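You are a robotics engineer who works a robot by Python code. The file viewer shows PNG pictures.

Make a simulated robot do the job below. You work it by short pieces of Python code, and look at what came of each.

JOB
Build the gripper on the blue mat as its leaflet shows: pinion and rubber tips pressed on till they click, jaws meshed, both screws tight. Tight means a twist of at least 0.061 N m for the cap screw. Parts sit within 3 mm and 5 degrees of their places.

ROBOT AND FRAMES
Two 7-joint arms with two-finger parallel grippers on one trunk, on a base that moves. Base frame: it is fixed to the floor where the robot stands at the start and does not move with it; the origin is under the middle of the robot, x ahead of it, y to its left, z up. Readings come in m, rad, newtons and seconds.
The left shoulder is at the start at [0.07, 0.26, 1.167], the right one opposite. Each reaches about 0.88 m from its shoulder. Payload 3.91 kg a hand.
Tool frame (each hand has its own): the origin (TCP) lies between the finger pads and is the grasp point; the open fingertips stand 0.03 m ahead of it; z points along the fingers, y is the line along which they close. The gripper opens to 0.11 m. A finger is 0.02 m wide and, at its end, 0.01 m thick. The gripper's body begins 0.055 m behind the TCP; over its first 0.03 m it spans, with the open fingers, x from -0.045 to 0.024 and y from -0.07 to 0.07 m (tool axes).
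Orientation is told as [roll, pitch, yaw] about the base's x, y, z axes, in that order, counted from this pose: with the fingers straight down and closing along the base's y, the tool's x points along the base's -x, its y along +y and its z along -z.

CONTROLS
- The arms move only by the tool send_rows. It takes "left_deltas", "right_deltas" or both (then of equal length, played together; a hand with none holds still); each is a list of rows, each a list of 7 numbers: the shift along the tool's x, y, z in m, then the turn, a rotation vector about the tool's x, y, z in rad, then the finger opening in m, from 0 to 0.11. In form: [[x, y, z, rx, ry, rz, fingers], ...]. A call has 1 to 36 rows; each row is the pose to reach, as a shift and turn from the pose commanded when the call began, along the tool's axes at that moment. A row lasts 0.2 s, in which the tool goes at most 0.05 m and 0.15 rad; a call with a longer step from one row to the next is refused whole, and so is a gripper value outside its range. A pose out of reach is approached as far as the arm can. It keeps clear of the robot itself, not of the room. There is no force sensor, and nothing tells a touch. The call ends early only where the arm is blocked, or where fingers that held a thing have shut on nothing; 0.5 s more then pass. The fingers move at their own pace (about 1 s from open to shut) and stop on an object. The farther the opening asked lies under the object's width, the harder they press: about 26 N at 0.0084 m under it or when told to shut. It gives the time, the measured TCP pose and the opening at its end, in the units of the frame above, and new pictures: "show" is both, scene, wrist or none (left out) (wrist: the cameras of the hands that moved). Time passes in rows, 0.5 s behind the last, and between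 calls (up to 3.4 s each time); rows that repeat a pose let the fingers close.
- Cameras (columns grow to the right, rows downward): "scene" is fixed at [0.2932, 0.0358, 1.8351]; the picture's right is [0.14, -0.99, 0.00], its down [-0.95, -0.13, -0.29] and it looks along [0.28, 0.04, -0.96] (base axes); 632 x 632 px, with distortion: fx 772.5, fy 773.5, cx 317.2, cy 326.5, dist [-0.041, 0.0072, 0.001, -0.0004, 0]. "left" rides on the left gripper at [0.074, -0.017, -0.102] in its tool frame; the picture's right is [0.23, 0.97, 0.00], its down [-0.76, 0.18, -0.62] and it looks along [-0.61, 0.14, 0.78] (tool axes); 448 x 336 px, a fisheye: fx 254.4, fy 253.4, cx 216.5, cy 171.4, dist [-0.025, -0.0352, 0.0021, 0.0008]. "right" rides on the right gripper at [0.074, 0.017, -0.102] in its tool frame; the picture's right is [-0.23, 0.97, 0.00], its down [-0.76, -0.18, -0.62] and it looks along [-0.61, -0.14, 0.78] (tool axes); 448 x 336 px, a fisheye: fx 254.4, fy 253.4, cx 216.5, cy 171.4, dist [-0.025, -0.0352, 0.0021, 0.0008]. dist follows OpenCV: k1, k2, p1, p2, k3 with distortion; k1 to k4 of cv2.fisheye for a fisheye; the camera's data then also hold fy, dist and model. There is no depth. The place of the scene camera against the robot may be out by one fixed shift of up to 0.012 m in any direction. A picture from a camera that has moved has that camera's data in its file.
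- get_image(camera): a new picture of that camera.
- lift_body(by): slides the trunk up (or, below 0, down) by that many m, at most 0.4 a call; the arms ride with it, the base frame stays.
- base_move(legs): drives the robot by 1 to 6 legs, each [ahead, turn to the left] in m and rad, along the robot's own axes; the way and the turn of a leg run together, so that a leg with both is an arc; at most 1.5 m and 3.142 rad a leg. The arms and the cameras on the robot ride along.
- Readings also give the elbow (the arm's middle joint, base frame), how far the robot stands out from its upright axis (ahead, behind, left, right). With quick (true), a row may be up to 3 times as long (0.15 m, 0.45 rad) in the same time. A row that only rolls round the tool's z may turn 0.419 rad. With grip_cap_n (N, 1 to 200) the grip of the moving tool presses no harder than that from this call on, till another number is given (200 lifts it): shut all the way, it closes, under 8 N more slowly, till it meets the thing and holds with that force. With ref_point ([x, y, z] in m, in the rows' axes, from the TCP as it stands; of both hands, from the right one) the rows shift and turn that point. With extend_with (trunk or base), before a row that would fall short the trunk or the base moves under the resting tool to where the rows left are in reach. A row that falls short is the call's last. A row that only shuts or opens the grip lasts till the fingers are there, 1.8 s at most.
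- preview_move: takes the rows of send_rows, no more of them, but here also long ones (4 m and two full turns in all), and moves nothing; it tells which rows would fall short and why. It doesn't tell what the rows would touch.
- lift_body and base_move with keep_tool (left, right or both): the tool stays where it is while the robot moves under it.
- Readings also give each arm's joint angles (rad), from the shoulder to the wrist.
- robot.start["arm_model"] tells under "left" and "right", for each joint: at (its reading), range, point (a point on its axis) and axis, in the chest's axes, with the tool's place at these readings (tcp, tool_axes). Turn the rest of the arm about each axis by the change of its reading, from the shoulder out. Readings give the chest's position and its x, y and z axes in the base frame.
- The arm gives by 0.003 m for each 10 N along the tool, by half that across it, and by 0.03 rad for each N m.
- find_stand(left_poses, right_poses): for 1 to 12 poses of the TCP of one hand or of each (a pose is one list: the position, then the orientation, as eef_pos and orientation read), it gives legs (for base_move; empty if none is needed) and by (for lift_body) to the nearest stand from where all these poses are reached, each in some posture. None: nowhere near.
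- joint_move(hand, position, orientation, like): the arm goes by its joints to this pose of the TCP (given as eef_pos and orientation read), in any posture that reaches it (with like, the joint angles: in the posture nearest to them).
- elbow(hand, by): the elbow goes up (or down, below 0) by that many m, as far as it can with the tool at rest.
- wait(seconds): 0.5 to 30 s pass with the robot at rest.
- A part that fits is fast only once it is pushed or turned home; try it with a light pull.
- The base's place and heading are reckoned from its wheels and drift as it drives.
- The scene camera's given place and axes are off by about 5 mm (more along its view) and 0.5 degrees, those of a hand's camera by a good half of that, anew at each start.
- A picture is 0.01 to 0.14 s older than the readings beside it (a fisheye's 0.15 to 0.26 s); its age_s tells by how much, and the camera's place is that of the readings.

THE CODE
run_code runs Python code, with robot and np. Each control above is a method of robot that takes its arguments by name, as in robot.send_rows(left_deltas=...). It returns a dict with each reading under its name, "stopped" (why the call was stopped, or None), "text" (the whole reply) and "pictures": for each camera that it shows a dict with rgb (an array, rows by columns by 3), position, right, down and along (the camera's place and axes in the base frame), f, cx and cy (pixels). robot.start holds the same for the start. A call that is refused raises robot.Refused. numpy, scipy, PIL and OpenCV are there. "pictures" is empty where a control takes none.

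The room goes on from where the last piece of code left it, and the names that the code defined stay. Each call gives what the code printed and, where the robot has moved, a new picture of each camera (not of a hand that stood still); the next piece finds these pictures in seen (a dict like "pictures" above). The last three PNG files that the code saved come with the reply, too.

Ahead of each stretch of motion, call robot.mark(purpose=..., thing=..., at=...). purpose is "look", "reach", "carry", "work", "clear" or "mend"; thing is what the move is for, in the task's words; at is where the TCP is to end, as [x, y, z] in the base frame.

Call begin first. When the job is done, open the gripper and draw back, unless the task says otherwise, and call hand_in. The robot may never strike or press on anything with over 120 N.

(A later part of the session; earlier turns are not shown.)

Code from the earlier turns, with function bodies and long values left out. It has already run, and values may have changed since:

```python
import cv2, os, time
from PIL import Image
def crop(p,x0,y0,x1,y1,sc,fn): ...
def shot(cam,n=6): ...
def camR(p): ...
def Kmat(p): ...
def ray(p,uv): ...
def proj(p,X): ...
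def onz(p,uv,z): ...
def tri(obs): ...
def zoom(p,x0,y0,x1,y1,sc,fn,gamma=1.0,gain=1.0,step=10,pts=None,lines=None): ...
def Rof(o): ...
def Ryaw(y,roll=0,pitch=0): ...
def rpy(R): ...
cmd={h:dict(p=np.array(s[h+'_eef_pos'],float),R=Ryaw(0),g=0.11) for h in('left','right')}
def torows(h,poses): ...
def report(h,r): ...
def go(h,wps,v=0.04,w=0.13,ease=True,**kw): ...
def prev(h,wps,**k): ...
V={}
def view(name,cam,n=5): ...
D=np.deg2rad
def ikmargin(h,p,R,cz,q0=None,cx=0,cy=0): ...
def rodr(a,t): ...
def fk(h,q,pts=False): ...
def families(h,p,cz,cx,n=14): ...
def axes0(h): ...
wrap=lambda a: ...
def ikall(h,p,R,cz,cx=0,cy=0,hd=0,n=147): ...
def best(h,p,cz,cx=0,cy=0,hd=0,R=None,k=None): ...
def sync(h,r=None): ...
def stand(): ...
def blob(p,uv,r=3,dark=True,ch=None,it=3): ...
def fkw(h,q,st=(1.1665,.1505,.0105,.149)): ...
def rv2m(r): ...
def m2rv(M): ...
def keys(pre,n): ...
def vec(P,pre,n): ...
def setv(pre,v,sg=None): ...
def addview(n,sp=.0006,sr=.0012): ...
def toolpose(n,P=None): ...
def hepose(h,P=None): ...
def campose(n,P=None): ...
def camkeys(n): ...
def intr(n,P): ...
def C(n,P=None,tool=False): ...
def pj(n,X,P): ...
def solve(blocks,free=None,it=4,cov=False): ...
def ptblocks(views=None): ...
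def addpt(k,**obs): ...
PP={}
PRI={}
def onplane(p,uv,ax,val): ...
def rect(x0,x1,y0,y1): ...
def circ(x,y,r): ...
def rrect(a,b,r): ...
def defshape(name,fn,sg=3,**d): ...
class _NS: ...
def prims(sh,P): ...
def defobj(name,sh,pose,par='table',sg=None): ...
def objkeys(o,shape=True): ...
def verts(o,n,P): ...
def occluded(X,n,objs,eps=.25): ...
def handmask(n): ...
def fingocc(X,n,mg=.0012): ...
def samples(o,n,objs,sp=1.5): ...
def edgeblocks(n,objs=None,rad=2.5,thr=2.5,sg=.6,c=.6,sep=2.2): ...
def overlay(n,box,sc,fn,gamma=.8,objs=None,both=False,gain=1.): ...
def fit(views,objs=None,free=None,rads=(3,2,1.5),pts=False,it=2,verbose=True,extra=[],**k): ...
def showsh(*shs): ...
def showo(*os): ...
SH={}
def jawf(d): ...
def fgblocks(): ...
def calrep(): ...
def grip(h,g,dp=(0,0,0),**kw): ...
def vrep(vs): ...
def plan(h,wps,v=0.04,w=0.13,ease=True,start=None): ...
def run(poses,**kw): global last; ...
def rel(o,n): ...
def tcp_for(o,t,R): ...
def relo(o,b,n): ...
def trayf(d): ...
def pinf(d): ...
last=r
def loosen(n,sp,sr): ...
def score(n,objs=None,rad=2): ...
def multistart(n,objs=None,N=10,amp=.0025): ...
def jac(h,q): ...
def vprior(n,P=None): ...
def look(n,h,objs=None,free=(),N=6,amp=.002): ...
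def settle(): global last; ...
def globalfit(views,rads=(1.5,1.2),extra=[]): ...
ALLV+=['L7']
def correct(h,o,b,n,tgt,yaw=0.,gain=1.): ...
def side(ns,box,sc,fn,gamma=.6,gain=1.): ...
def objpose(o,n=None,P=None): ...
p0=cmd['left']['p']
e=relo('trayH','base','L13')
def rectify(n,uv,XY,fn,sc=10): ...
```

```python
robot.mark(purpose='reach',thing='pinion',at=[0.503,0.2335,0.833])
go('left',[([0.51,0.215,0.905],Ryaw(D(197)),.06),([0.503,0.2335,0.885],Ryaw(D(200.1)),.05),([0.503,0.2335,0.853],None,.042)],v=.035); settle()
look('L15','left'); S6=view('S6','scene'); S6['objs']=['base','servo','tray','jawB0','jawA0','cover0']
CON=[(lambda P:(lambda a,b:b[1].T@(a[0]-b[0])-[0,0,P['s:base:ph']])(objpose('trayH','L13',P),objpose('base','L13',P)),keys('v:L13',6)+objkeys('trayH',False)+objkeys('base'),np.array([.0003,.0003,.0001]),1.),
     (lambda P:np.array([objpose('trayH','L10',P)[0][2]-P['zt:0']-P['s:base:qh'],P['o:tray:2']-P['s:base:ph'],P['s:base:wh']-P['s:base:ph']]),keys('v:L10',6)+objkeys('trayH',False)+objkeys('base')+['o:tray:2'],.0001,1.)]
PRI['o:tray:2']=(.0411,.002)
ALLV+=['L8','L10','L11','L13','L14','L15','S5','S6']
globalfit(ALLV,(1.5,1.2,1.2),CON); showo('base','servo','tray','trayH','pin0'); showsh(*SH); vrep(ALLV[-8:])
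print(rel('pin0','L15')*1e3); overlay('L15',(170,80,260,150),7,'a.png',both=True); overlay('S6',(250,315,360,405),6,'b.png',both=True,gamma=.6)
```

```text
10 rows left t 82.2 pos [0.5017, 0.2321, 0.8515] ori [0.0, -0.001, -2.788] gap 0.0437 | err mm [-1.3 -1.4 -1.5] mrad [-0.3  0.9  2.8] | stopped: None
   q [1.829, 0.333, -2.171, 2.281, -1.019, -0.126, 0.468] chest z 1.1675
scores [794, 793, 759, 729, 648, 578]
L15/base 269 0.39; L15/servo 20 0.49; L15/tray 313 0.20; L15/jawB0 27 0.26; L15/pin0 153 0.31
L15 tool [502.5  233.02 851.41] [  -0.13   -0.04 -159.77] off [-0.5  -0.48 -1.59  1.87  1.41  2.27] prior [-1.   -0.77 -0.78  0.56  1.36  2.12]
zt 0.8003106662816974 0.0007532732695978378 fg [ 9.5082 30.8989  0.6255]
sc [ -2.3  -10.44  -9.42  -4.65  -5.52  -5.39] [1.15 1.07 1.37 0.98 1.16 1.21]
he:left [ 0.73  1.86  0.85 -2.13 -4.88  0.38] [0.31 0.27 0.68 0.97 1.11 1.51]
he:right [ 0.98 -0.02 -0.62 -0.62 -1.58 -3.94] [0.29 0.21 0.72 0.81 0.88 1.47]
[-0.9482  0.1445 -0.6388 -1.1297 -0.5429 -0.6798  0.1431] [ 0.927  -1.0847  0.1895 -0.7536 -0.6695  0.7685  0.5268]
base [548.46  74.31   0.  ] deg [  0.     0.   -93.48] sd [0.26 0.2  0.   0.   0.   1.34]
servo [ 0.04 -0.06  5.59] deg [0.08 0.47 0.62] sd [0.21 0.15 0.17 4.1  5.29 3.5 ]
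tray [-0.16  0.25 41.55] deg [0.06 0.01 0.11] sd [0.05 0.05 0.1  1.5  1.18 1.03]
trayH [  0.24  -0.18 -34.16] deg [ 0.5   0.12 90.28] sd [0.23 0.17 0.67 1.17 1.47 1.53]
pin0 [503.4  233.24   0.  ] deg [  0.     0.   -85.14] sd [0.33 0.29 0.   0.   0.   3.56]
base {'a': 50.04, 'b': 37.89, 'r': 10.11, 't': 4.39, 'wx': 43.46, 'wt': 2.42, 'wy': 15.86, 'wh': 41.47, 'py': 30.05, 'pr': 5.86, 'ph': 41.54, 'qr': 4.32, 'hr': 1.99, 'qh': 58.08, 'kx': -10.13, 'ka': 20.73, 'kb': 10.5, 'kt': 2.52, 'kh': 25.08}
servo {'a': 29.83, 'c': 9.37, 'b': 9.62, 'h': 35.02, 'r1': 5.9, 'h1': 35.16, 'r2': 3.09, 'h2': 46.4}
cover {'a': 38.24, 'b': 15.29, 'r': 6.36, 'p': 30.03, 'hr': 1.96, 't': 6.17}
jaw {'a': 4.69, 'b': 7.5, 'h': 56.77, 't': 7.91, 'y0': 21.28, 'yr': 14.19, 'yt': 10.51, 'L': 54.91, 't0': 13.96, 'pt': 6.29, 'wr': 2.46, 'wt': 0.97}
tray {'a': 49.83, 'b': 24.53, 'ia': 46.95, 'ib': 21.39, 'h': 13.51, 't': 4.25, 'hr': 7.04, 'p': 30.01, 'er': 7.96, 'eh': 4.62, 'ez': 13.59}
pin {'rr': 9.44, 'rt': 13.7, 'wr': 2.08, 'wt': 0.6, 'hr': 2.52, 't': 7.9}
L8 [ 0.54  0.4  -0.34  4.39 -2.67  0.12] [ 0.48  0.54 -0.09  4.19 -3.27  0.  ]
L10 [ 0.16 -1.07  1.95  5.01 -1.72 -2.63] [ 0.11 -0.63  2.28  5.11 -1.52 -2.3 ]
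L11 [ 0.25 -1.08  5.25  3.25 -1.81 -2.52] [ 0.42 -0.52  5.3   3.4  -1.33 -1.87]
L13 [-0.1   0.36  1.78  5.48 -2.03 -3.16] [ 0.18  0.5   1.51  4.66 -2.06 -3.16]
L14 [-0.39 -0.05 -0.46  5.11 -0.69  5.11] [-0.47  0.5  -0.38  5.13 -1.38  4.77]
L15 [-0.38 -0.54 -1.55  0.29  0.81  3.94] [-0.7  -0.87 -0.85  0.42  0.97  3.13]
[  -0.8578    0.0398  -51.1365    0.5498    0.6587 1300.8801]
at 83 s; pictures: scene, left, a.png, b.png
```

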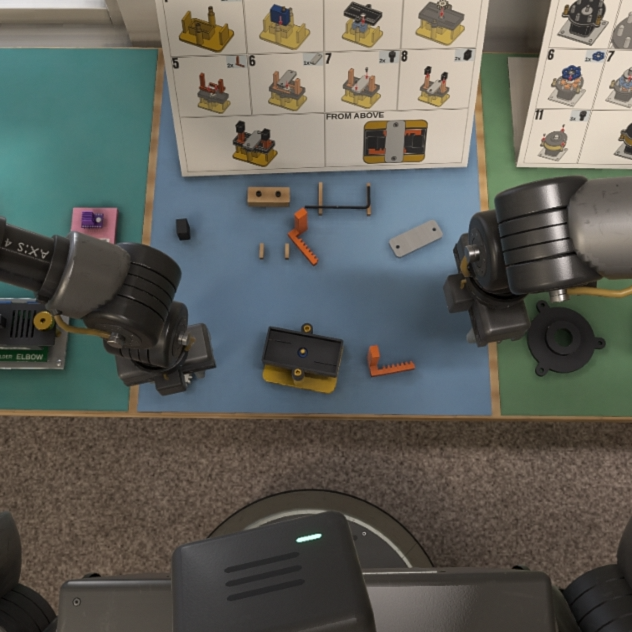

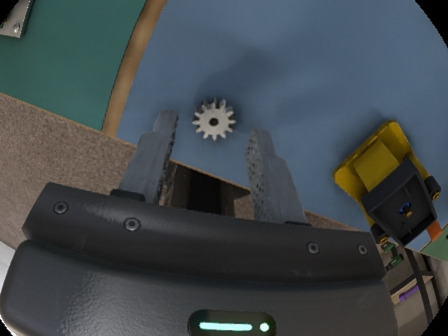

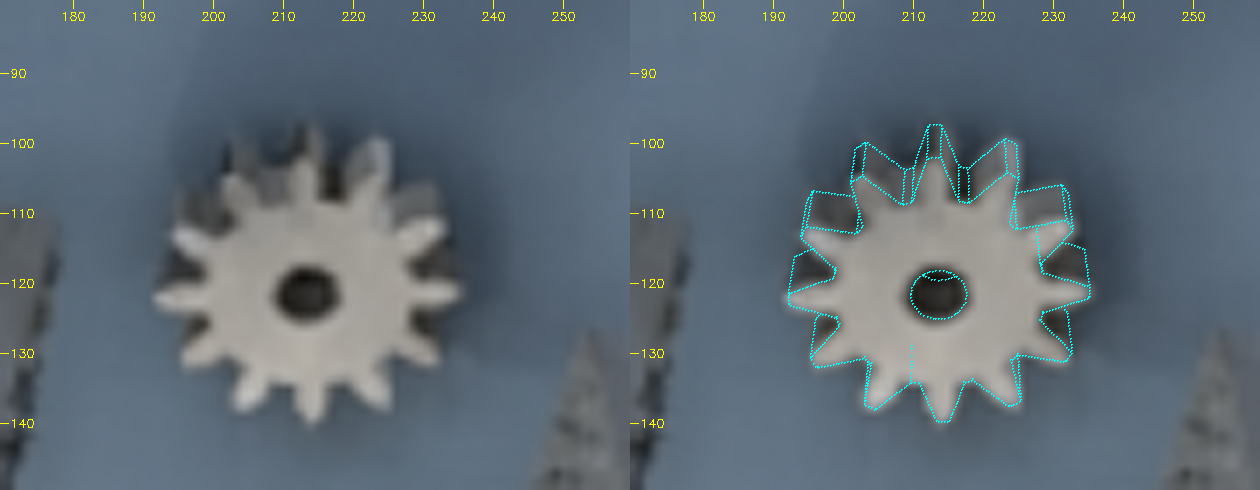

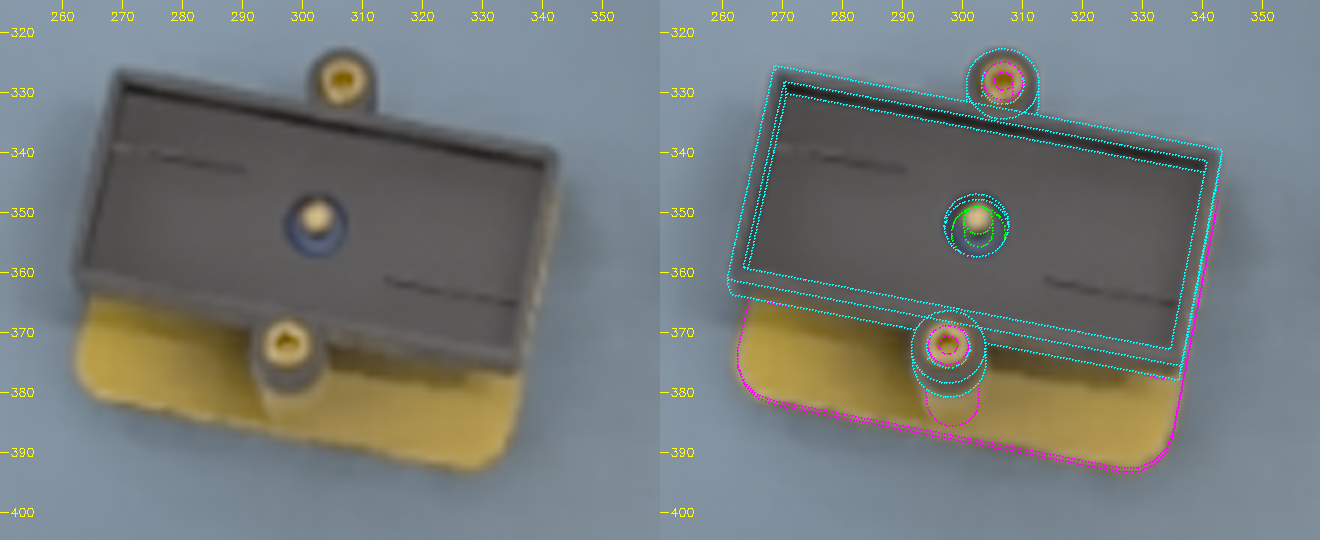

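```python
go('left',[(cmd['left']['p']+[.0007,.0002,-.0192],Ryaw(D(199.7)),.038)],v=.015)
grip('left',0.0); settle()
x=rel('pin0','L15'); x[:3]=[0,0,-.0328]; x[5]=D(75)
defobj('pinH','pin',x,'left',[.002,.001,.0015,.003,.003,.02]); CUR=['base','servo','tray','cover0','jawB0','jawA0','pinH']
look('L16','left',free=['pinH'])
def ground(o,n,z=0.,sg=.0002):
    """held object still stands on the table in view n: fixes its depth in the hand"""
    dz=PP['zt:0']+z-objpose(o,n)[0][2]; PRI[f'o:{o}:2']=(PP[f'o:{o}:2']+dz,sg)
    fit([n],objs=[o],free=lambda k:k.startswith('o:'+o+':'),rads=(2,1.5,1.2),verbose=False); print('ground dz',dz*1e3); showo(o)
ground('pinH','L16',sg=.00005); overlay('L16',(170,95,260,170),7,'a.png',both=True)
assert last['left_finger_gap']>.02
robot.mark(purpose='carry',thing='pinion',at=[0.5484,0.0743,0.879])
p0=cmd['left']['p']
go('left',[(p0+[0,0,.05],None,None),([0.52,0.17,0.91],None,None),([0.5484,0.082,0.91],Ryaw(D(191.5)),None),([0.5484,0.0743,0.903],None,None)],v=.03); settle()
look('L17','left',free=['pinH']); print(relo('pinH','base','L17')*1e3); overlay('L17',(150,50,290,175),5,'b.png',both=True,gamma=.6)
```

```text
5 rows left t 84.1 pos [0.5047, 0.2347, 0.8333] ori [-0.003, -0.004, -2.796] gap 0.0397 | err mm [ 1.   1.  -0.5] mrad [1.5 4.8 1.8] | stopped: None
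   q [1.78, 0.333, -2.189, 2.248, -1.014, -0.164, 0.428] chest z 1.1675
1 rows left t 84.7 pos [0.5049, 0.2349, 0.8331] ori [-0.001, -0.004, -2.796] gap 0.0259 | err mm [ 1.2  1.2 -0.7] mrad [-0.4  4.1  1.8] | stopped: None
   q [1.78, 0.335, -2.189, 2.248, -1.014, -0.164, 0.426] chest z 1.1675
scores [568, 568, 568, 407, 402, 388]
L16/base 273 0.25; L16/servo 22 0.41; L16/tray 217 0.21; L16/jawB0 11 0.19; L16/pinH 145 0.26
L16 tool [503.96 234.49 831.74] [  -0.1    -0.22 -160.18] off [ 0.26  0.79 -2.06  0.28  4.26  2.04] prior [ 1.01  1.11 -1.2   1.97  3.67  1.49]
pinH [  0.5   -0.27 -30.71] deg [ 0.03  0.06 73.97] sd [0.38 0.09 0.63 2.94 2.93 4.37]
ground dz -0.7251770621863329
pinH [  0.98  -0.22 -31.43] deg [ 0.04  0.06 74.06] sd [0.07 0.06 0.05 2.94 2.92 4.36]
11 rows left t 87.7 pos [0.5475, 0.0748, 0.9032] ori [0.002, 0.0, -2.936] gap 0.0259 | err mm [-0.9  0.5  0.2] mrad [-2.  -0.4  4.9] | stopped: None
   q [1.927, -0.058, -2.011, 1.976, -1.012, 0.155, 0.483] chest z 1.168
scores [1042, 1040, 1040, 1039, 1039, 812]
L17/base 123 0.33; L17/servo 42 0.34; L17/tray 560 0.20; L17/cover0 19 0.19; L17/jawB0 178 0.23; L17/pinH 134 0.42
L17 tool [547.43  74.68 902.63] [   0.24   -0.09 -168.13] off [-0.97  0.38 -0.37 -4.32  0.62  6.46] prior [-0.94  0.36  0.27 -1.51  0.43  5.38]
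pinH [  0.94  -0.19 -31.43] deg [ 0.05  0.06 74.04] sd [0.08 0.06 0.05 2.96 2.94 4.92]
[ -0.0988  -2.0233  70.8878   0.9758  -4.9087 -10.7241]
at 88 s; pictures: scene, left, a.png, b.png
```

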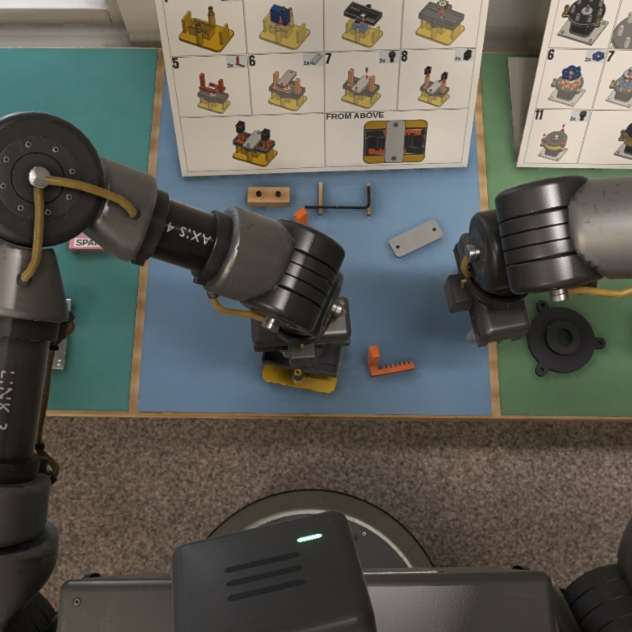

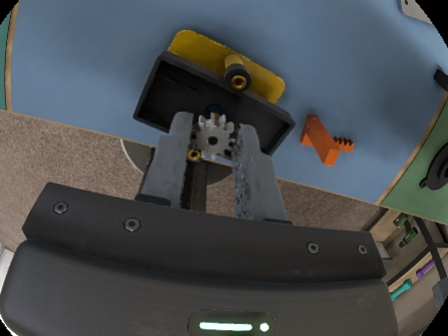

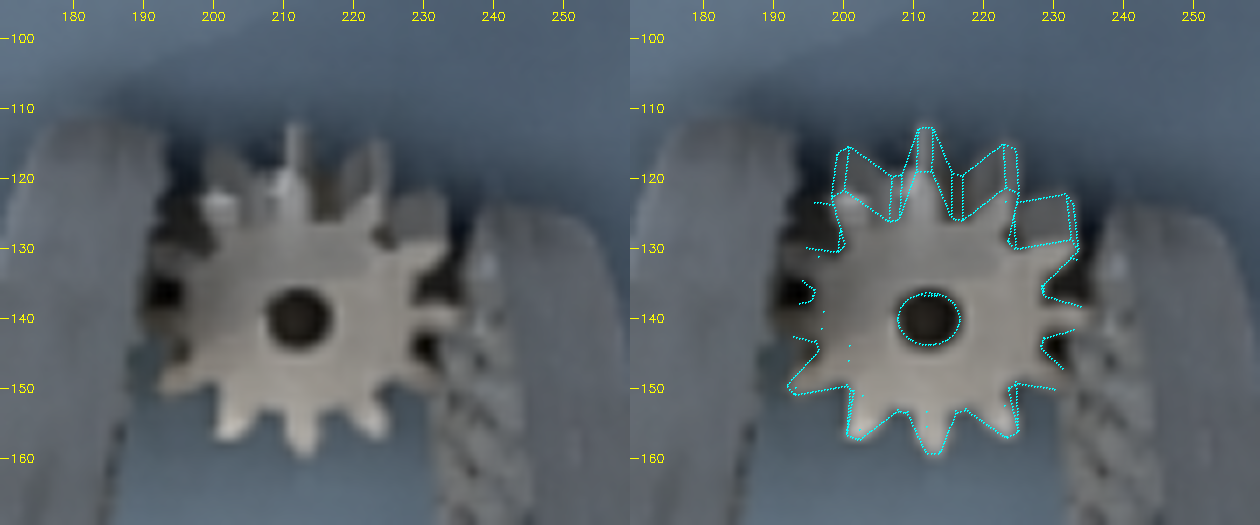

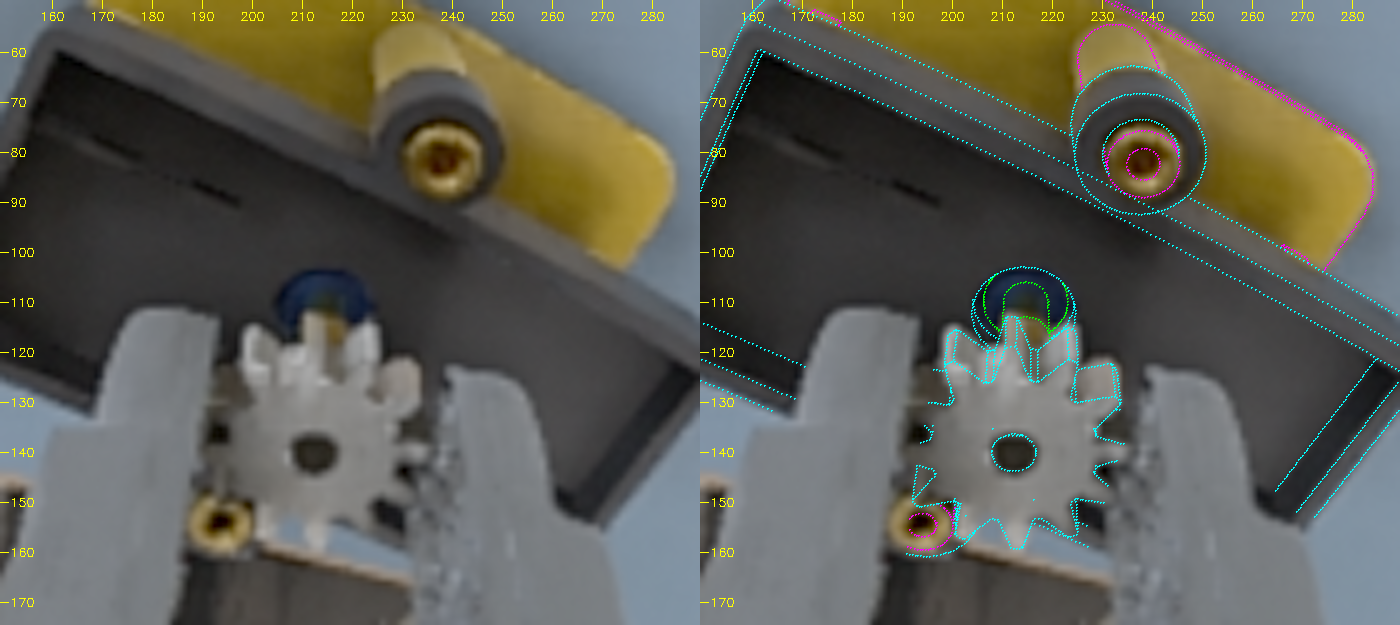

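```python
sh=objpose('servo'); bt=objpose('base'); ST=bt[1].T@(sh[0]+sh[1]@[0,0,PP['s:servo:h2']]-bt[0]); print('shaft top',ST*1e3)
p,R=correct('left','pinH','base','L17',[ST[0],ST[1],.0545],gain=.9)
go('left',[(p,R,None)],v=.012); settle()
look('L18','left',N=3,amp=.001); print(relo('pinH','base','L18')*1e3); overlay('L18',(150,60,290,190),5,'b.png',both=True,gamma=.6)
```

```text
shaft top [ 0.4205 -0.124  51.9834]
5 rows left t 89.4 pos [0.5508, 0.0751, 0.8864] ori [0.001, -0.001, -2.937] gap 0.0259 | err mm [ 0.72  1.36 -0.21] mrad [-1.2  0.8 -5.8] | stopped: None
   q [1.89, -0.065, -2.035, 1.95, -1.007, 0.126, 0.461] chest z 1.1678
scores [1104, 1104, 1103]
L18/base 173 0.41; L18/tray 587 0.19; L18/cover0 12 0.21; L18/jawB0 202 0.20; L18/pinH 140 0.35
L18 tool [551.29  74.99 886.07] [   0.23   -0.06 -168.19] off [ 1.22  1.25 -0.54 -4.18  0.22 -4.3 ] prior [ 1.03  1.26 -0.41 -2.36 -0.15 -3.27]
[ -0.6531   1.8284  54.3268   1.3444  -4.7448 -11.8293]
at 90 s; pictures: scene, left, b.png
```

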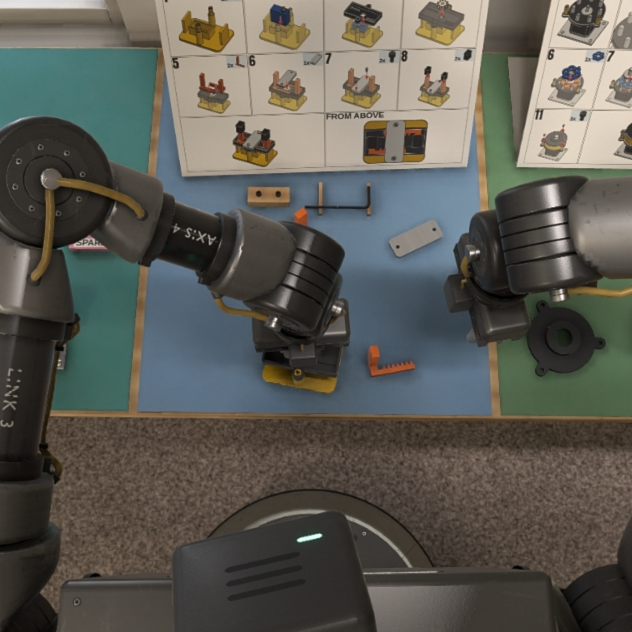

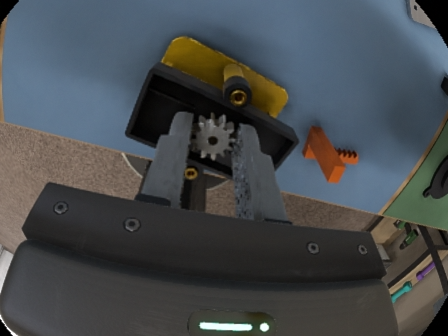

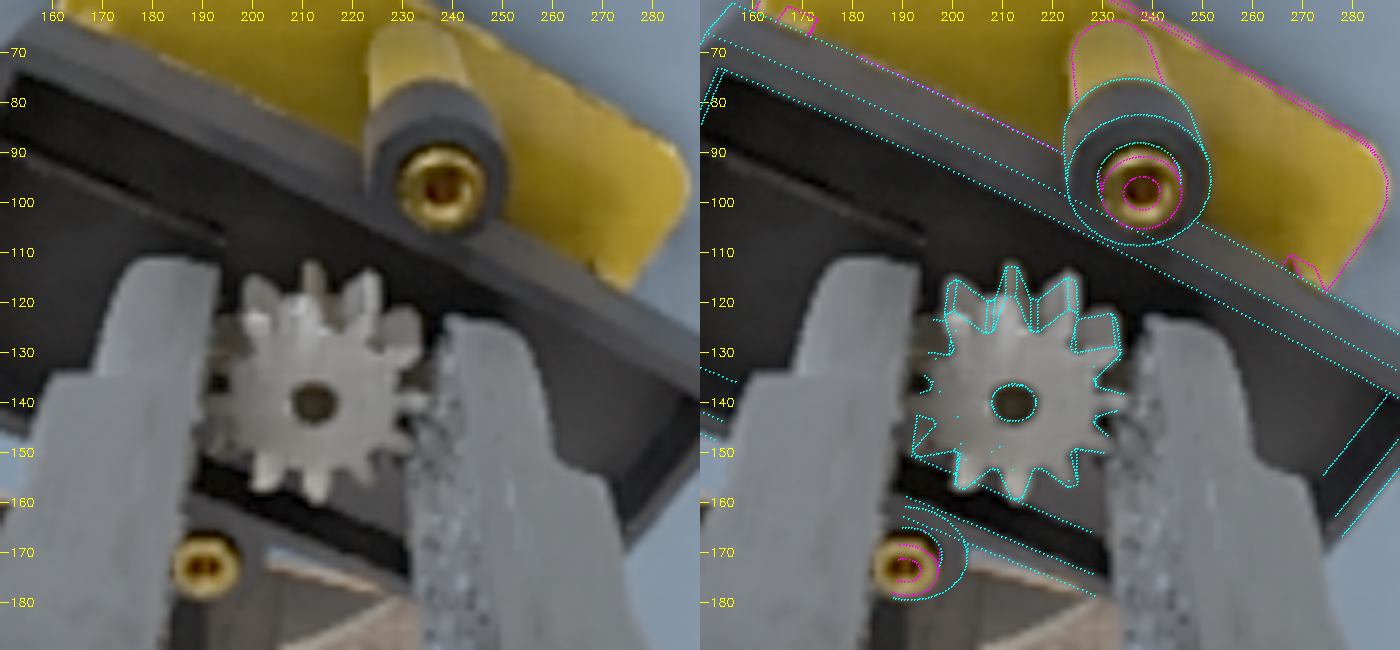

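```python
CNT={'left':18,'right':19}
def nxt(h): CNT[h]+=1; return ('L' if h=='left' else 'R')+str(CNT[h])
def lastv(h): return ('L' if h=='left' else 'R')+str(CNT[h])
def trim(h,o,b,tgt,yaw=0.,tol=.0003,n=1,gain=1.,ytol=.012,v=.0008):
    for i in range(n):
        e=relo(o,b,lastv(h))
        if np.hypot(*(e[:2]-tgt[:2]))<tol and abs(wrap(e[5]-yaw))<ytol and abs(e[2]-tgt[2])<.001: break
        p,R=correct(h,o,b,lastv(h),tgt,yaw if abs(wrap(e[5]-yaw))>ytol/2 else e[5],gain)
        go(h,[(p,R,None)],v=v,ease=False); settle(); look(nxt(h),h,N=3,amp=.001); print('  ->',relo(o,b,lastv(h))*1e3)
    return relo(o,b,lastv(h))
e=trim('left','pinH','base',np.array([.0003,0,.0535]),n=2,ytol=.03)
```

```text
3 rows left t 90.9 pos [0.5478, 0.0733, 0.8849] ori [0.002, -0.001, -2.936] gap 0.0259 | err mm [-0.39  0.4  -0.89] mrad [-2.2  0.6 -4.8] | stopped: None
   q [1.888, -0.07, -2.032, 1.953, -1.007, 0.124, 0.468] chest z 1.1678
scores [1069, 1069, 723]
L19/base 155 0.37; L19/tray 592 0.20; L19/cover0 7 0.57; L19/jawB0 201 0.19; L19/pinH 137 0.34
L19 tool [549.21  73.07 885.77] [   0.19   -0.09 -168.18] off [ 1.01  0.17 -0.02 -3.56  0.83 -4.12] prior [ 0.57  0.65 -0.19 -2.54  0.59 -3.84]
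  -> [  1.3723  -0.1588  54.0252   0.7046  -4.1529 -11.6526]
2 rows left t 92.2 pos [0.5497, 0.0749, 0.8843] ori [0.002, -0.002, -2.936] gap 0.0259 | err mm [ 1.28  0.94 -0.96] mrad [-2.4  1.5 -4.8] | stopped: None
   q [1.887, -0.068, -2.033, 1.953, -1.007, 0.12, 0.466] chest z 1.1678
scores [1100, 1100, 1099]
L20/base 158 0.28; L20/tray 604 0.19; L20/cover0 6 0.54; L20/jawB0 203 0.23; L20/pinH 145 0.34
L20 tool [549.56  74.09 884.65] [   0.26   -0.11 -168.14] off [ 1.14  0.13 -0.61 -4.79  0.87 -3.33] prior [ 1.49  0.26 -0.1  -2.91  0.1  -3.37]
  -> [  0.3723   0.134   52.9103   0.7383  -5.3892 -10.865 ]
at 93 s; pictures: scene
```

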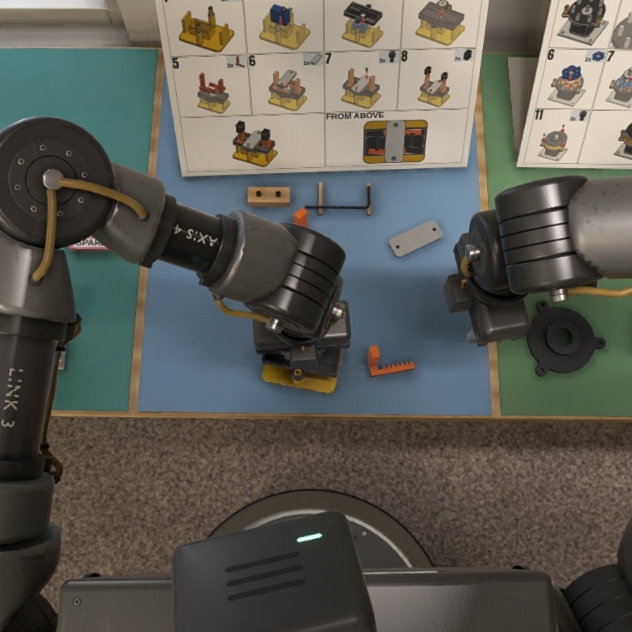

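```python
def down(h,dz,o,b,v=.001,free=(),dxy=(0,0)):
    go(h,[(cmd[h]['p']+[dxy[0],dxy[1],-dz],None,None)],v=v,ease=False); settle(); look(nxt(h),h,N=3,amp=.001,free=free); e=relo(o,b,lastv(h)); print('  ->',e*1e3); return e
e=down('left',.0035,'pinH','base'); overlay(lastv('left'),(170,80,270,190),7,'b.png',both=True,gamma=.6)
```

```text
4 rows left t 93.7 pos [0.5486, 0.0736, 0.8825] ori [0.004, -0.002, -2.938] gap 0.0259 | err mm [ 0.18 -0.36  0.74] mrad [-4.3  1.1 -6.8] | stopped: None
   q [1.88, -0.07, -2.037, 1.951, -1.007, 0.115, 0.466] chest z 1.1678
scores [1096, 1096, 1090]
L21/base 181 0.35; L21/tray 611 0.23; L21/jawB0 205 0.24; L21/pinH 141 0.40
L21 tool [549.42  74.09 881.72] [   0.25   -0.13 -168.21] off [ 1.    0.13 -0.04 -4.76  1.36 -4.65] prior [ 0.74  0.02  0.62 -2.95 -0.34 -3.75]
  -> [  0.3816  -0.0246  49.9756   0.2423  -5.3885 -12.1785]
at 94 s; pictures: scene, b.png
```

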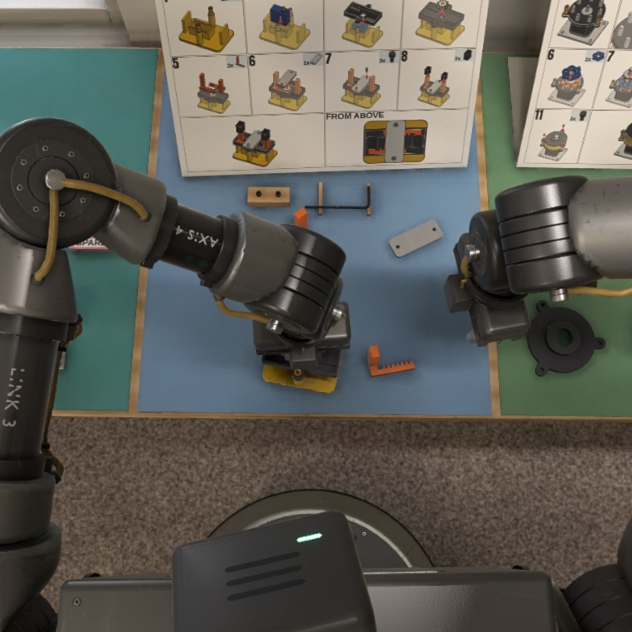

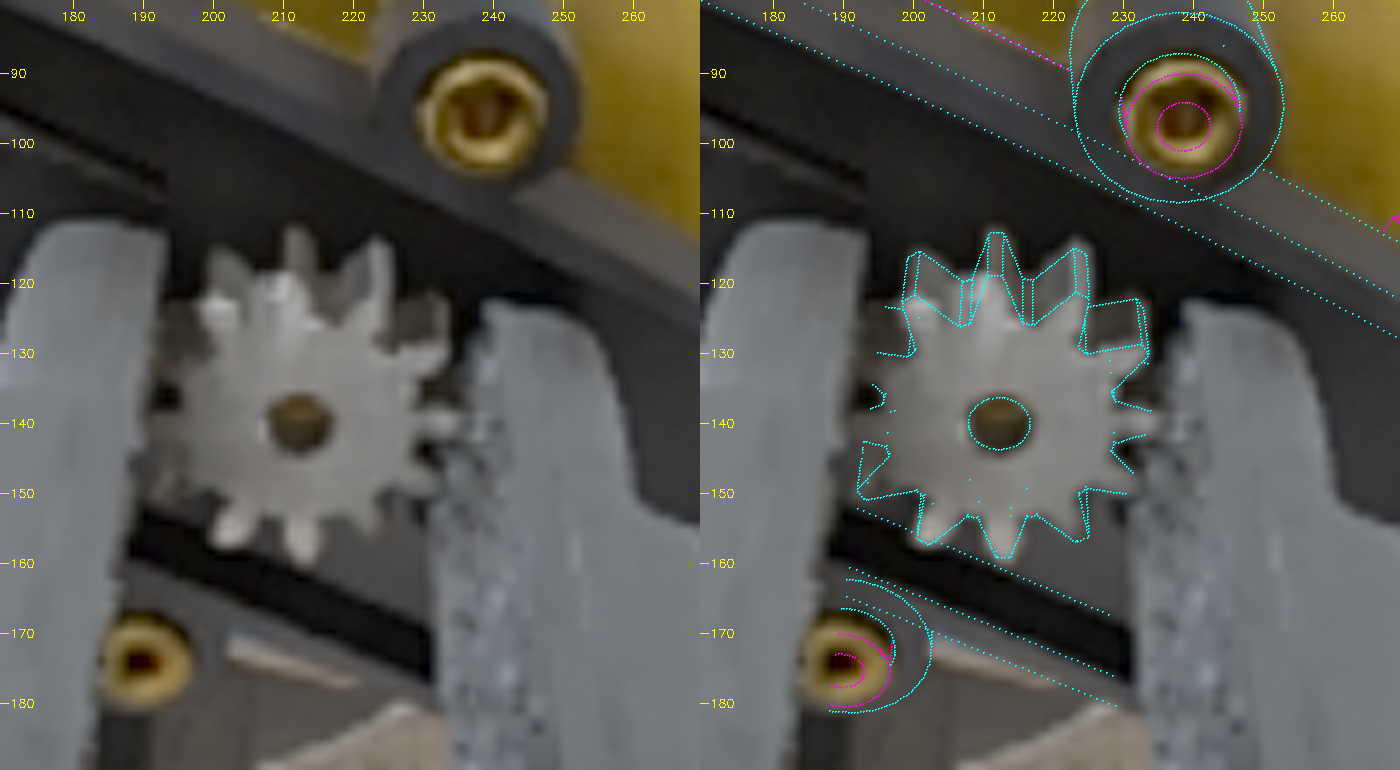

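```python
robot.mark(purpose='work',thing='pinion',at=[0.5492,0.074,0.8775])
e=down('left',.0035,'pinH','base',v=.0015)
e=down('left',.004,'pinH','base',v=.0015)
side(['L21','L22','L23'],(180,100,250,180),6.5,'a.png')
```

```text
3 rows left t 95.0 pos [0.5488, 0.0734, 0.8801] ori [0.004, 0.003, -2.934] gap 0.0259 | err mm [ 0.38 -0.56  1.84] mrad [-3.3 -3.8 -2.8] | stopped: None
   q [1.876, -0.072, -2.039, 1.955, -1.007, 0.106, 0.469] chest z 1.1679
scores [1043, 1041, 1041]
L22/base 184 0.36; L22/tray 624 0.23; L22/jawB0 205 0.34; L22/pinH 149 0.40
L22 tool [549.05  74.43 879.53] [   0.31    0.01 -168.28] off [ 0.64  0.47  1.27 -5.27 -1.36 -5.76] prior [ 0.13  0.92  1.36 -1.97 -4.45 -4.6 ]
  -> [  0.0752  -0.3211  47.7832   2.9874  -5.7348 -13.2804]
3 rows left t 96.5 pos [0.5484, 0.0745, 0.879] ori [-0.002, 0.004, -2.93] gap 0.0259 | err mm [-0.02  0.54  4.74] mrad [ 2.8 -3.5  1.2] | stopped: None
   q [1.873, -0.075, -2.04, 1.95, -1.011, 0.106, 0.473] chest z 1.1674
scores [969, 966, 647]
L23/base 186 0.43; L23/tray 624 0.22; L23/jawB0 158 0.41; L23/pinH 144 0.40
L23 tool [549.43  73.99 878.58] [  -0.14   -0.07 -167.83] off [1.02 0.03 4.32 2.12 1.67 2.11] prior [ 0.07  0.37  4.51  2.16 -3.69  1.93]
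  -> [ 0.2677 -0.0245 46.8342 -0.4717  1.4647 -5.4216]
at 97 s; pictures: scene, left, a.png
```

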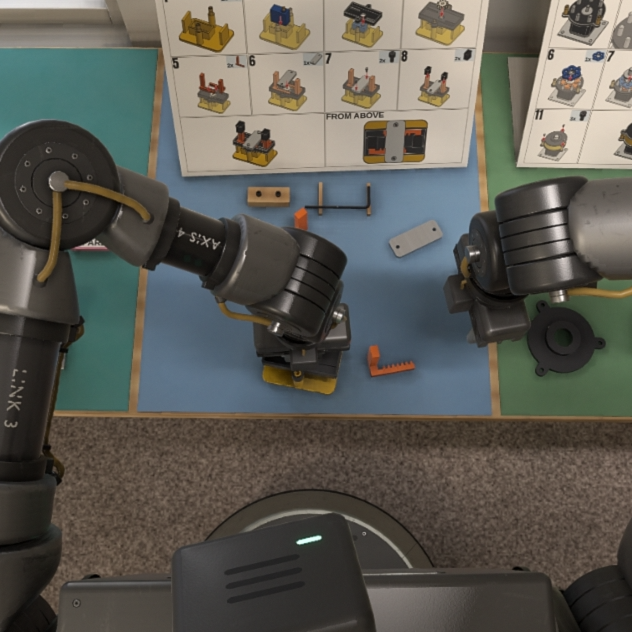

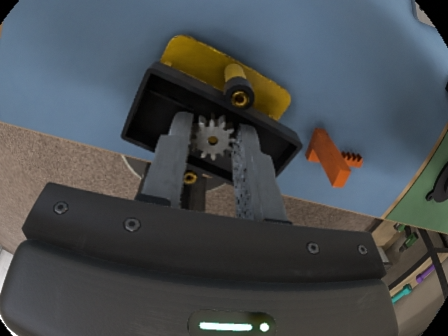

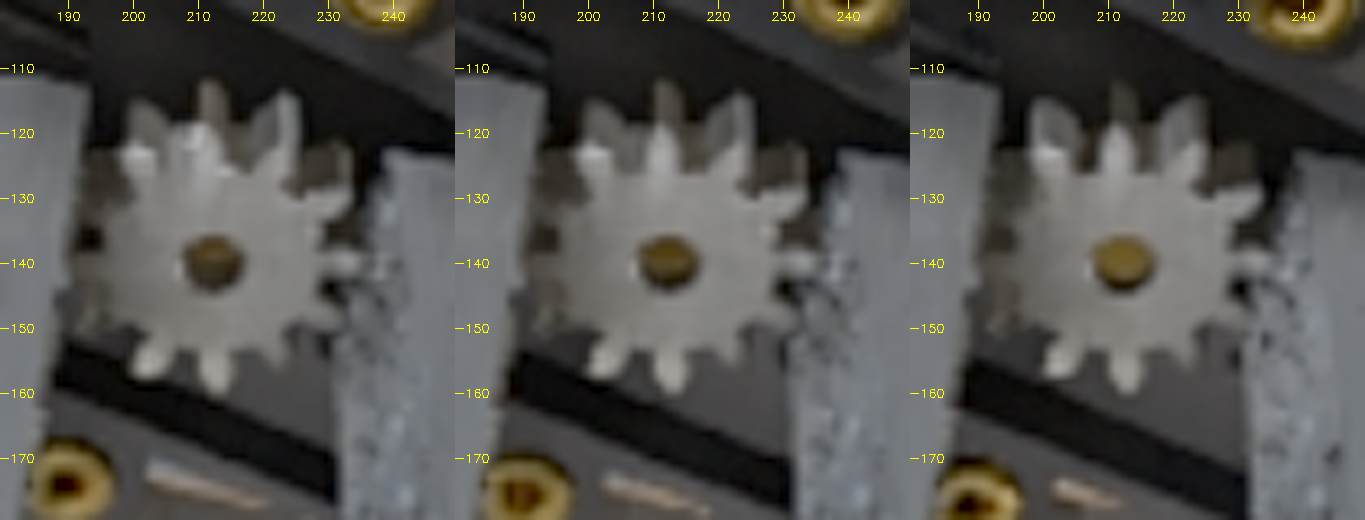

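```python
e=down('left',.005,'pinH','base',v=.002)
for n in('L21','L22','L23','L24'):
    loosen(n,.002,.003); multistart(n,['base','tray','servo','jawB0'],4,.0007); print(n,relo('pinH','base',n)*1e3,V[n]['m'][:3]+V[n]['cmd']['p'])
side(['L22','L23','L24'],(175,85,255,190),5.8,'a.png')
```

```text
3 rows left t 97.9 pos [0.5481, 0.0727, 0.8777] ori [-0.002, 0.004, -2.93] gap 0.0259 | err mm [-0.32 -1.26  8.44] mrad [ 2.8 -3.5  1.2] | stopped: None
   q [1.869, -0.075, -2.042, 1.944, -1.011, 0.106, 0.468] chest z 1.1665
scores [970, 964, 623]
L24/base 193 0.45; L24/tray 621 0.25; L24/jawB0 167 0.42; L24/pinH 134 0.47
L24 tool [549.53  73.95 877.95] [  -0.08   -0.19 -167.77] off [ 1.11 -0.01  8.68  0.6   3.56  3.07] prior [ 0.2  -0.18  8.66  1.84 -3.26  2.32]
  -> [ 0.3589  0.018  46.2046 -2.2639 -0.1629 -4.469 ]
L21 [  0.377   -0.0535  49.9403  -1.3909  -6.2019 -11.7185] [0.5488 0.0737 0.8828]
L22 [  0.0895  -0.4068  47.7937  -3.8227  -7.0829 -12.0333] [0.5482 0.0746 0.88  ]
L23 [ 0.2661 -0.1167 46.8428 -7.5022 -0.1414 -5.2742] [0.5481 0.0741 0.8792]
L24 [ 0.3656 -0.0638 46.1893 -7.5671 -1.499  -4.5898] [0.5483 0.0735 0.8783]
at 98 s; pictures: scene, a.png
```

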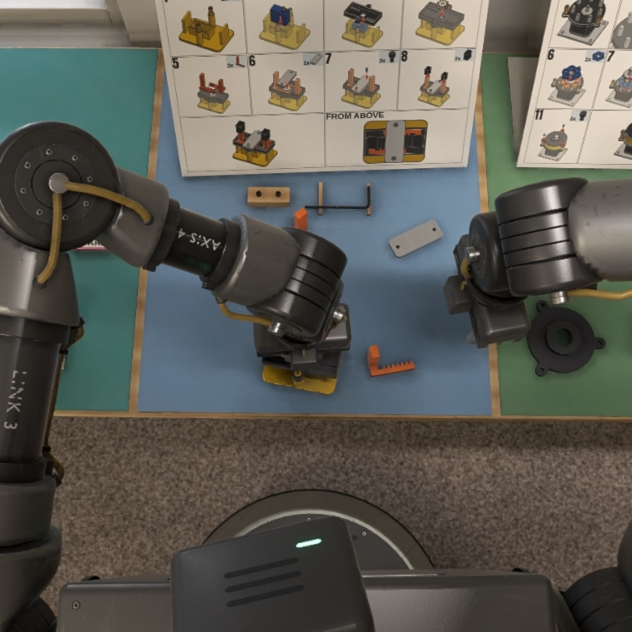

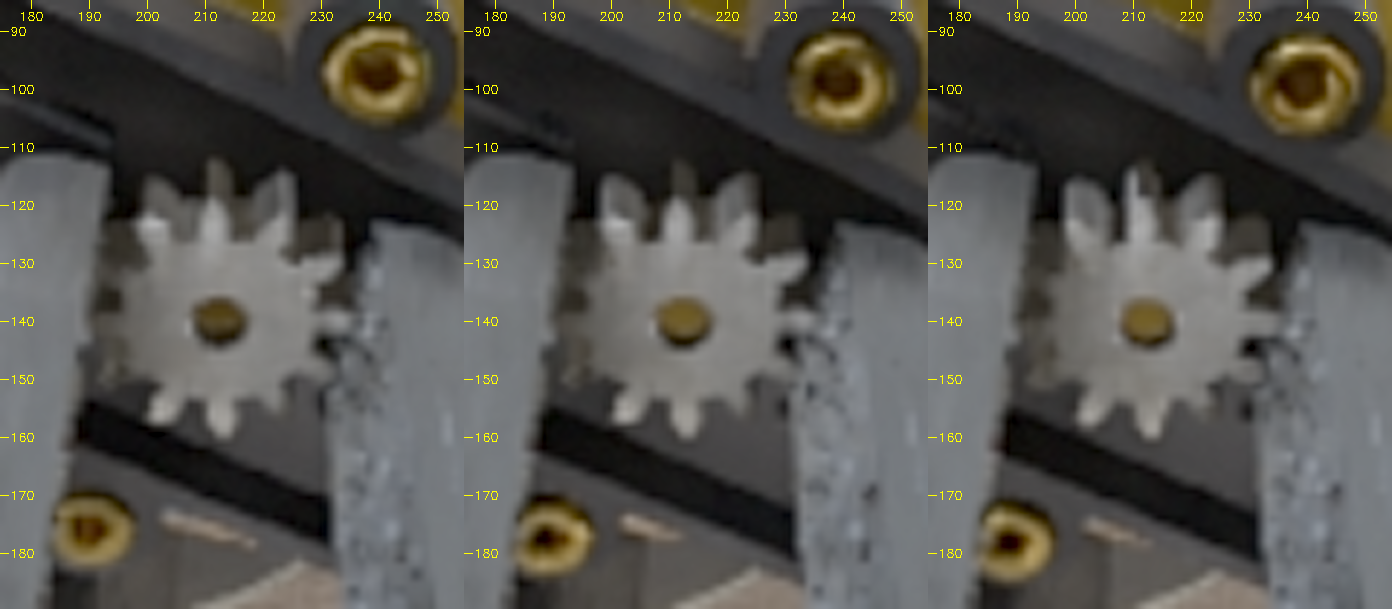

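```python
e=down('left',.0045,'pinH','base',v=.0025)
e=down('left',-.0155,'pinH','base',v=.004)
n=lastv('left')
defobj('trayT','tray',vec(PP,'o:tray',6),'base',[.001,.001,.003,.02,.02,.02]); V[n]['objs']=['trayT' if o=='tray' else o for o in CUR]
multistart(n,['base','jawB0'],4,.001); fit([n],free=lambda k:k.startswith(('v:'+n,'o:trayT')),rads=(3,2,1.5,1.2)); showo('trayT'); print(relo('pinH','base',n)*1e3)
side(['L22','L25','L26'],(175,80,255,190),5.8,'a.png')
```

```text
2 rows left t 99.0 pos [0.5481, 0.0726, 0.8776] ori [-0.002, 0.005, -2.93] gap 0.0258 | err mm [-0.32 -1.36 12.84] mrad [ 3.  -4.5  1.2] | stopped: None
   q [1.868, -0.075, -2.042, 1.943, -1.012, 0.105, 0.469] chest z 1.1665
scores [960, 960, 632]
L25/base 191 0.45; L25/tray 617 0.27; L25/jawB0 187 0.44; L25/pinH 141 0.47
L25 tool [549.44  74.   877.93] [  -0.02   -0.09 -167.82] off [ 1.03  0.04 13.17  0.04  1.57  2.14] prior [ 0.05 -0.4  13.05  1.38 -4.86  3.53]
  -> [ 0.3303 -0.0069 46.1833 -0.2403 -0.6007 -5.398 ]
4 rows left t 100.8 pos [0.5473, 0.0735, 0.8801] ori [-0.002, 0.002, -2.928] gap 0.0259 | err mm [-1.12 -0.46 -0.16] mrad [ 2.4 -1.5  3.2] | stopped: None
   q [1.873, -0.072, -2.033, 1.953, -1.016, 0.106, 0.476] chest z 1.1671
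scores [787, 646, 639]
L26/base 192 0.42; L26/tray 620 0.28; L26/jawB0 146 0.68; L26/pinH 135 0.50
L26 tool [549.68  74.19 878.76] [   0.16   -0.29 -167.83] off [ 1.26  0.23 -1.5  -3.85  4.31  2.  ] prior [-0.97 -0.57 -0.38  0.28 -2.12  3.28]
  -> [ 0.2456  0.1348 47.0229 -2.7364 -4.6591 -5.54  ]
L26/base 195 0.34; L26/trayT 628 0.24; L26/jawB0 210 0.26; L26/pinH 136 0.50
trayT [-0.28 -0.15 43.09] deg [ 0.67 -0.05 -0.28] sd [0.08 0.1  0.16 2.8  2.44 1.3 ]
[  0.133   -0.4091  48.3727   3.4924  -2.1709 -11.2032]
at 101 s; pictures: scene, a.png
```

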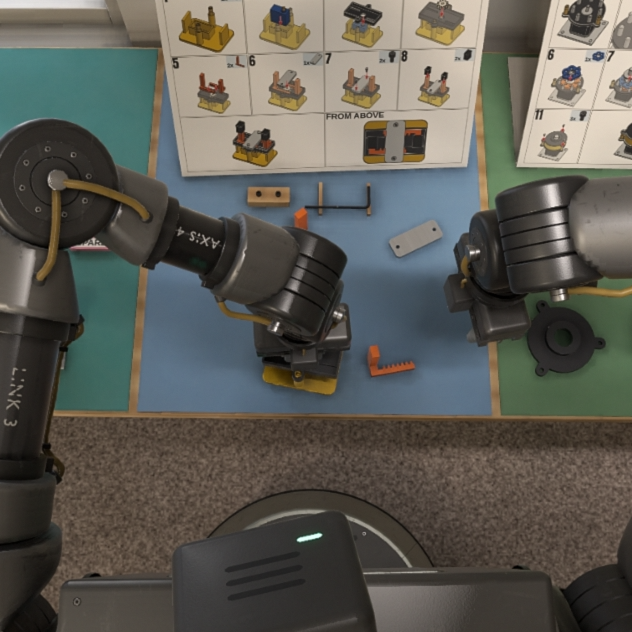

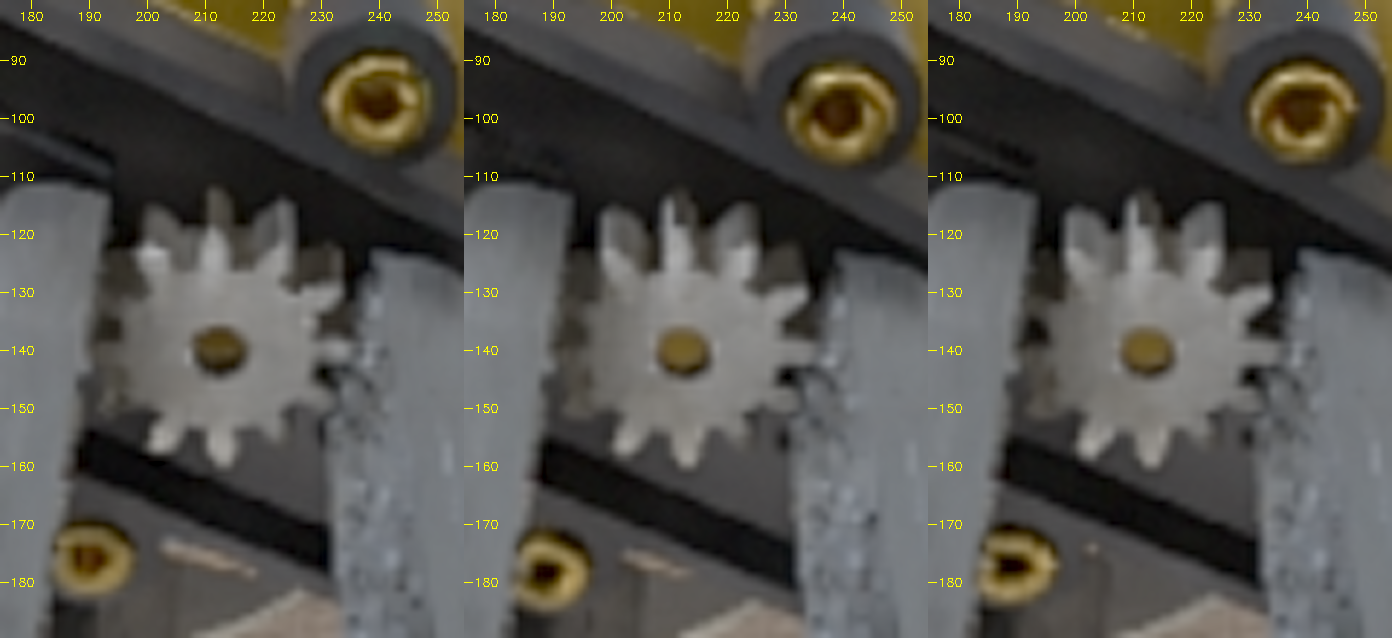

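```python
go('left',[(cmd['left']['p']+[0,0,-.0035],None,None)],v=.002,ease=False)
robot.mark(purpose='clear',thing='pinion',at=[0.60,0.30,0.97])
grip('left',.033,(0,0,.0008))
go('left',[(cmd['left']['p']+[0,0,.03],None,None)],v=.02); settle()
defobj('pin','pin',[0.0002,0,.0462,0,0,0],'base',[.001,.001,.0003,.003,.003,.05]); CUR=['base','tray','pin','cover0','jawB0','jawA0']
defobj('tray1','tray',vec(PP,'o:tray',6),'base',[.0004,.0004,.0003,.002,.002,.01]); CUR[1]='tray1'
look(nxt('left'),'left',free=['pin','tray1']); overlay(lastv('left'),(130,30,300,170),4,'a.png',both=True,gamma=.6)
```

```text
2 rows left t 101.9 pos [0.547, 0.0744, 0.8782] ori [0.0, 0.004, -2.928] gap 0.0259 | err mm [-1.42  0.44  1.44] mrad [ 0.8 -3.9  3.2] | stopped: None
   q [1.868, -0.072, -2.037, 1.951, -1.016, 0.101, 0.475] chest z 1.1675
2 rows left t 102.6 pos [0.5473, 0.0742, 0.878] ori [-0.002, 0.002, -2.928] gap 0.0328 | err mm [-1.12  0.24  0.44] mrad [ 2.4 -1.5  3.2] | stopped: None
   q [1.868, -0.072, -2.035, 1.95, -1.016, 0.105, 0.473] chest z 1.1673
5 rows left t 103.9 pos [0.5487, 0.0741, 0.9068] ori [0.0, 0.0, -2.928] gap 0.0328 | err mm [ 0.28  0.14 -0.76] mrad [0.  0.  3.2] | stopped: None
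   q [1.922, -0.054, -1.991, 1.972, -1.037, 0.161, 0.485] chest z 1.1673
scores [343, 337, 332, 291, 251, 172]
L27/base 136 0.42; L27/tray1 576 0.19; L27/pin 154 0.32; L27/cover0 22 0.18; L27/jawB0 176 0.21
L27 tool [549.28  74.92 906.6 ] [   0.1    -0.01 -168.  ] off [ 0.86  0.96 -0.96 -1.77 -0.26 -0.9 ] prior [ 0.07  0.63 -0.93  0.37 -0.4   3.53]
pin [-0.08 -1.01 46.45] deg [ 0.01 -0.02 -0.1 ] sd [0.12 0.16 0.28 2.95 2.96 5.54]
tray1 [-0.29 -0.83 41.96] deg [ 0.05 -0.09 -0.43] sd [0.09 0.1  0.17 1.64 1.7  1.3 ]
at 104 s; pictures: scene, left, a.png
```

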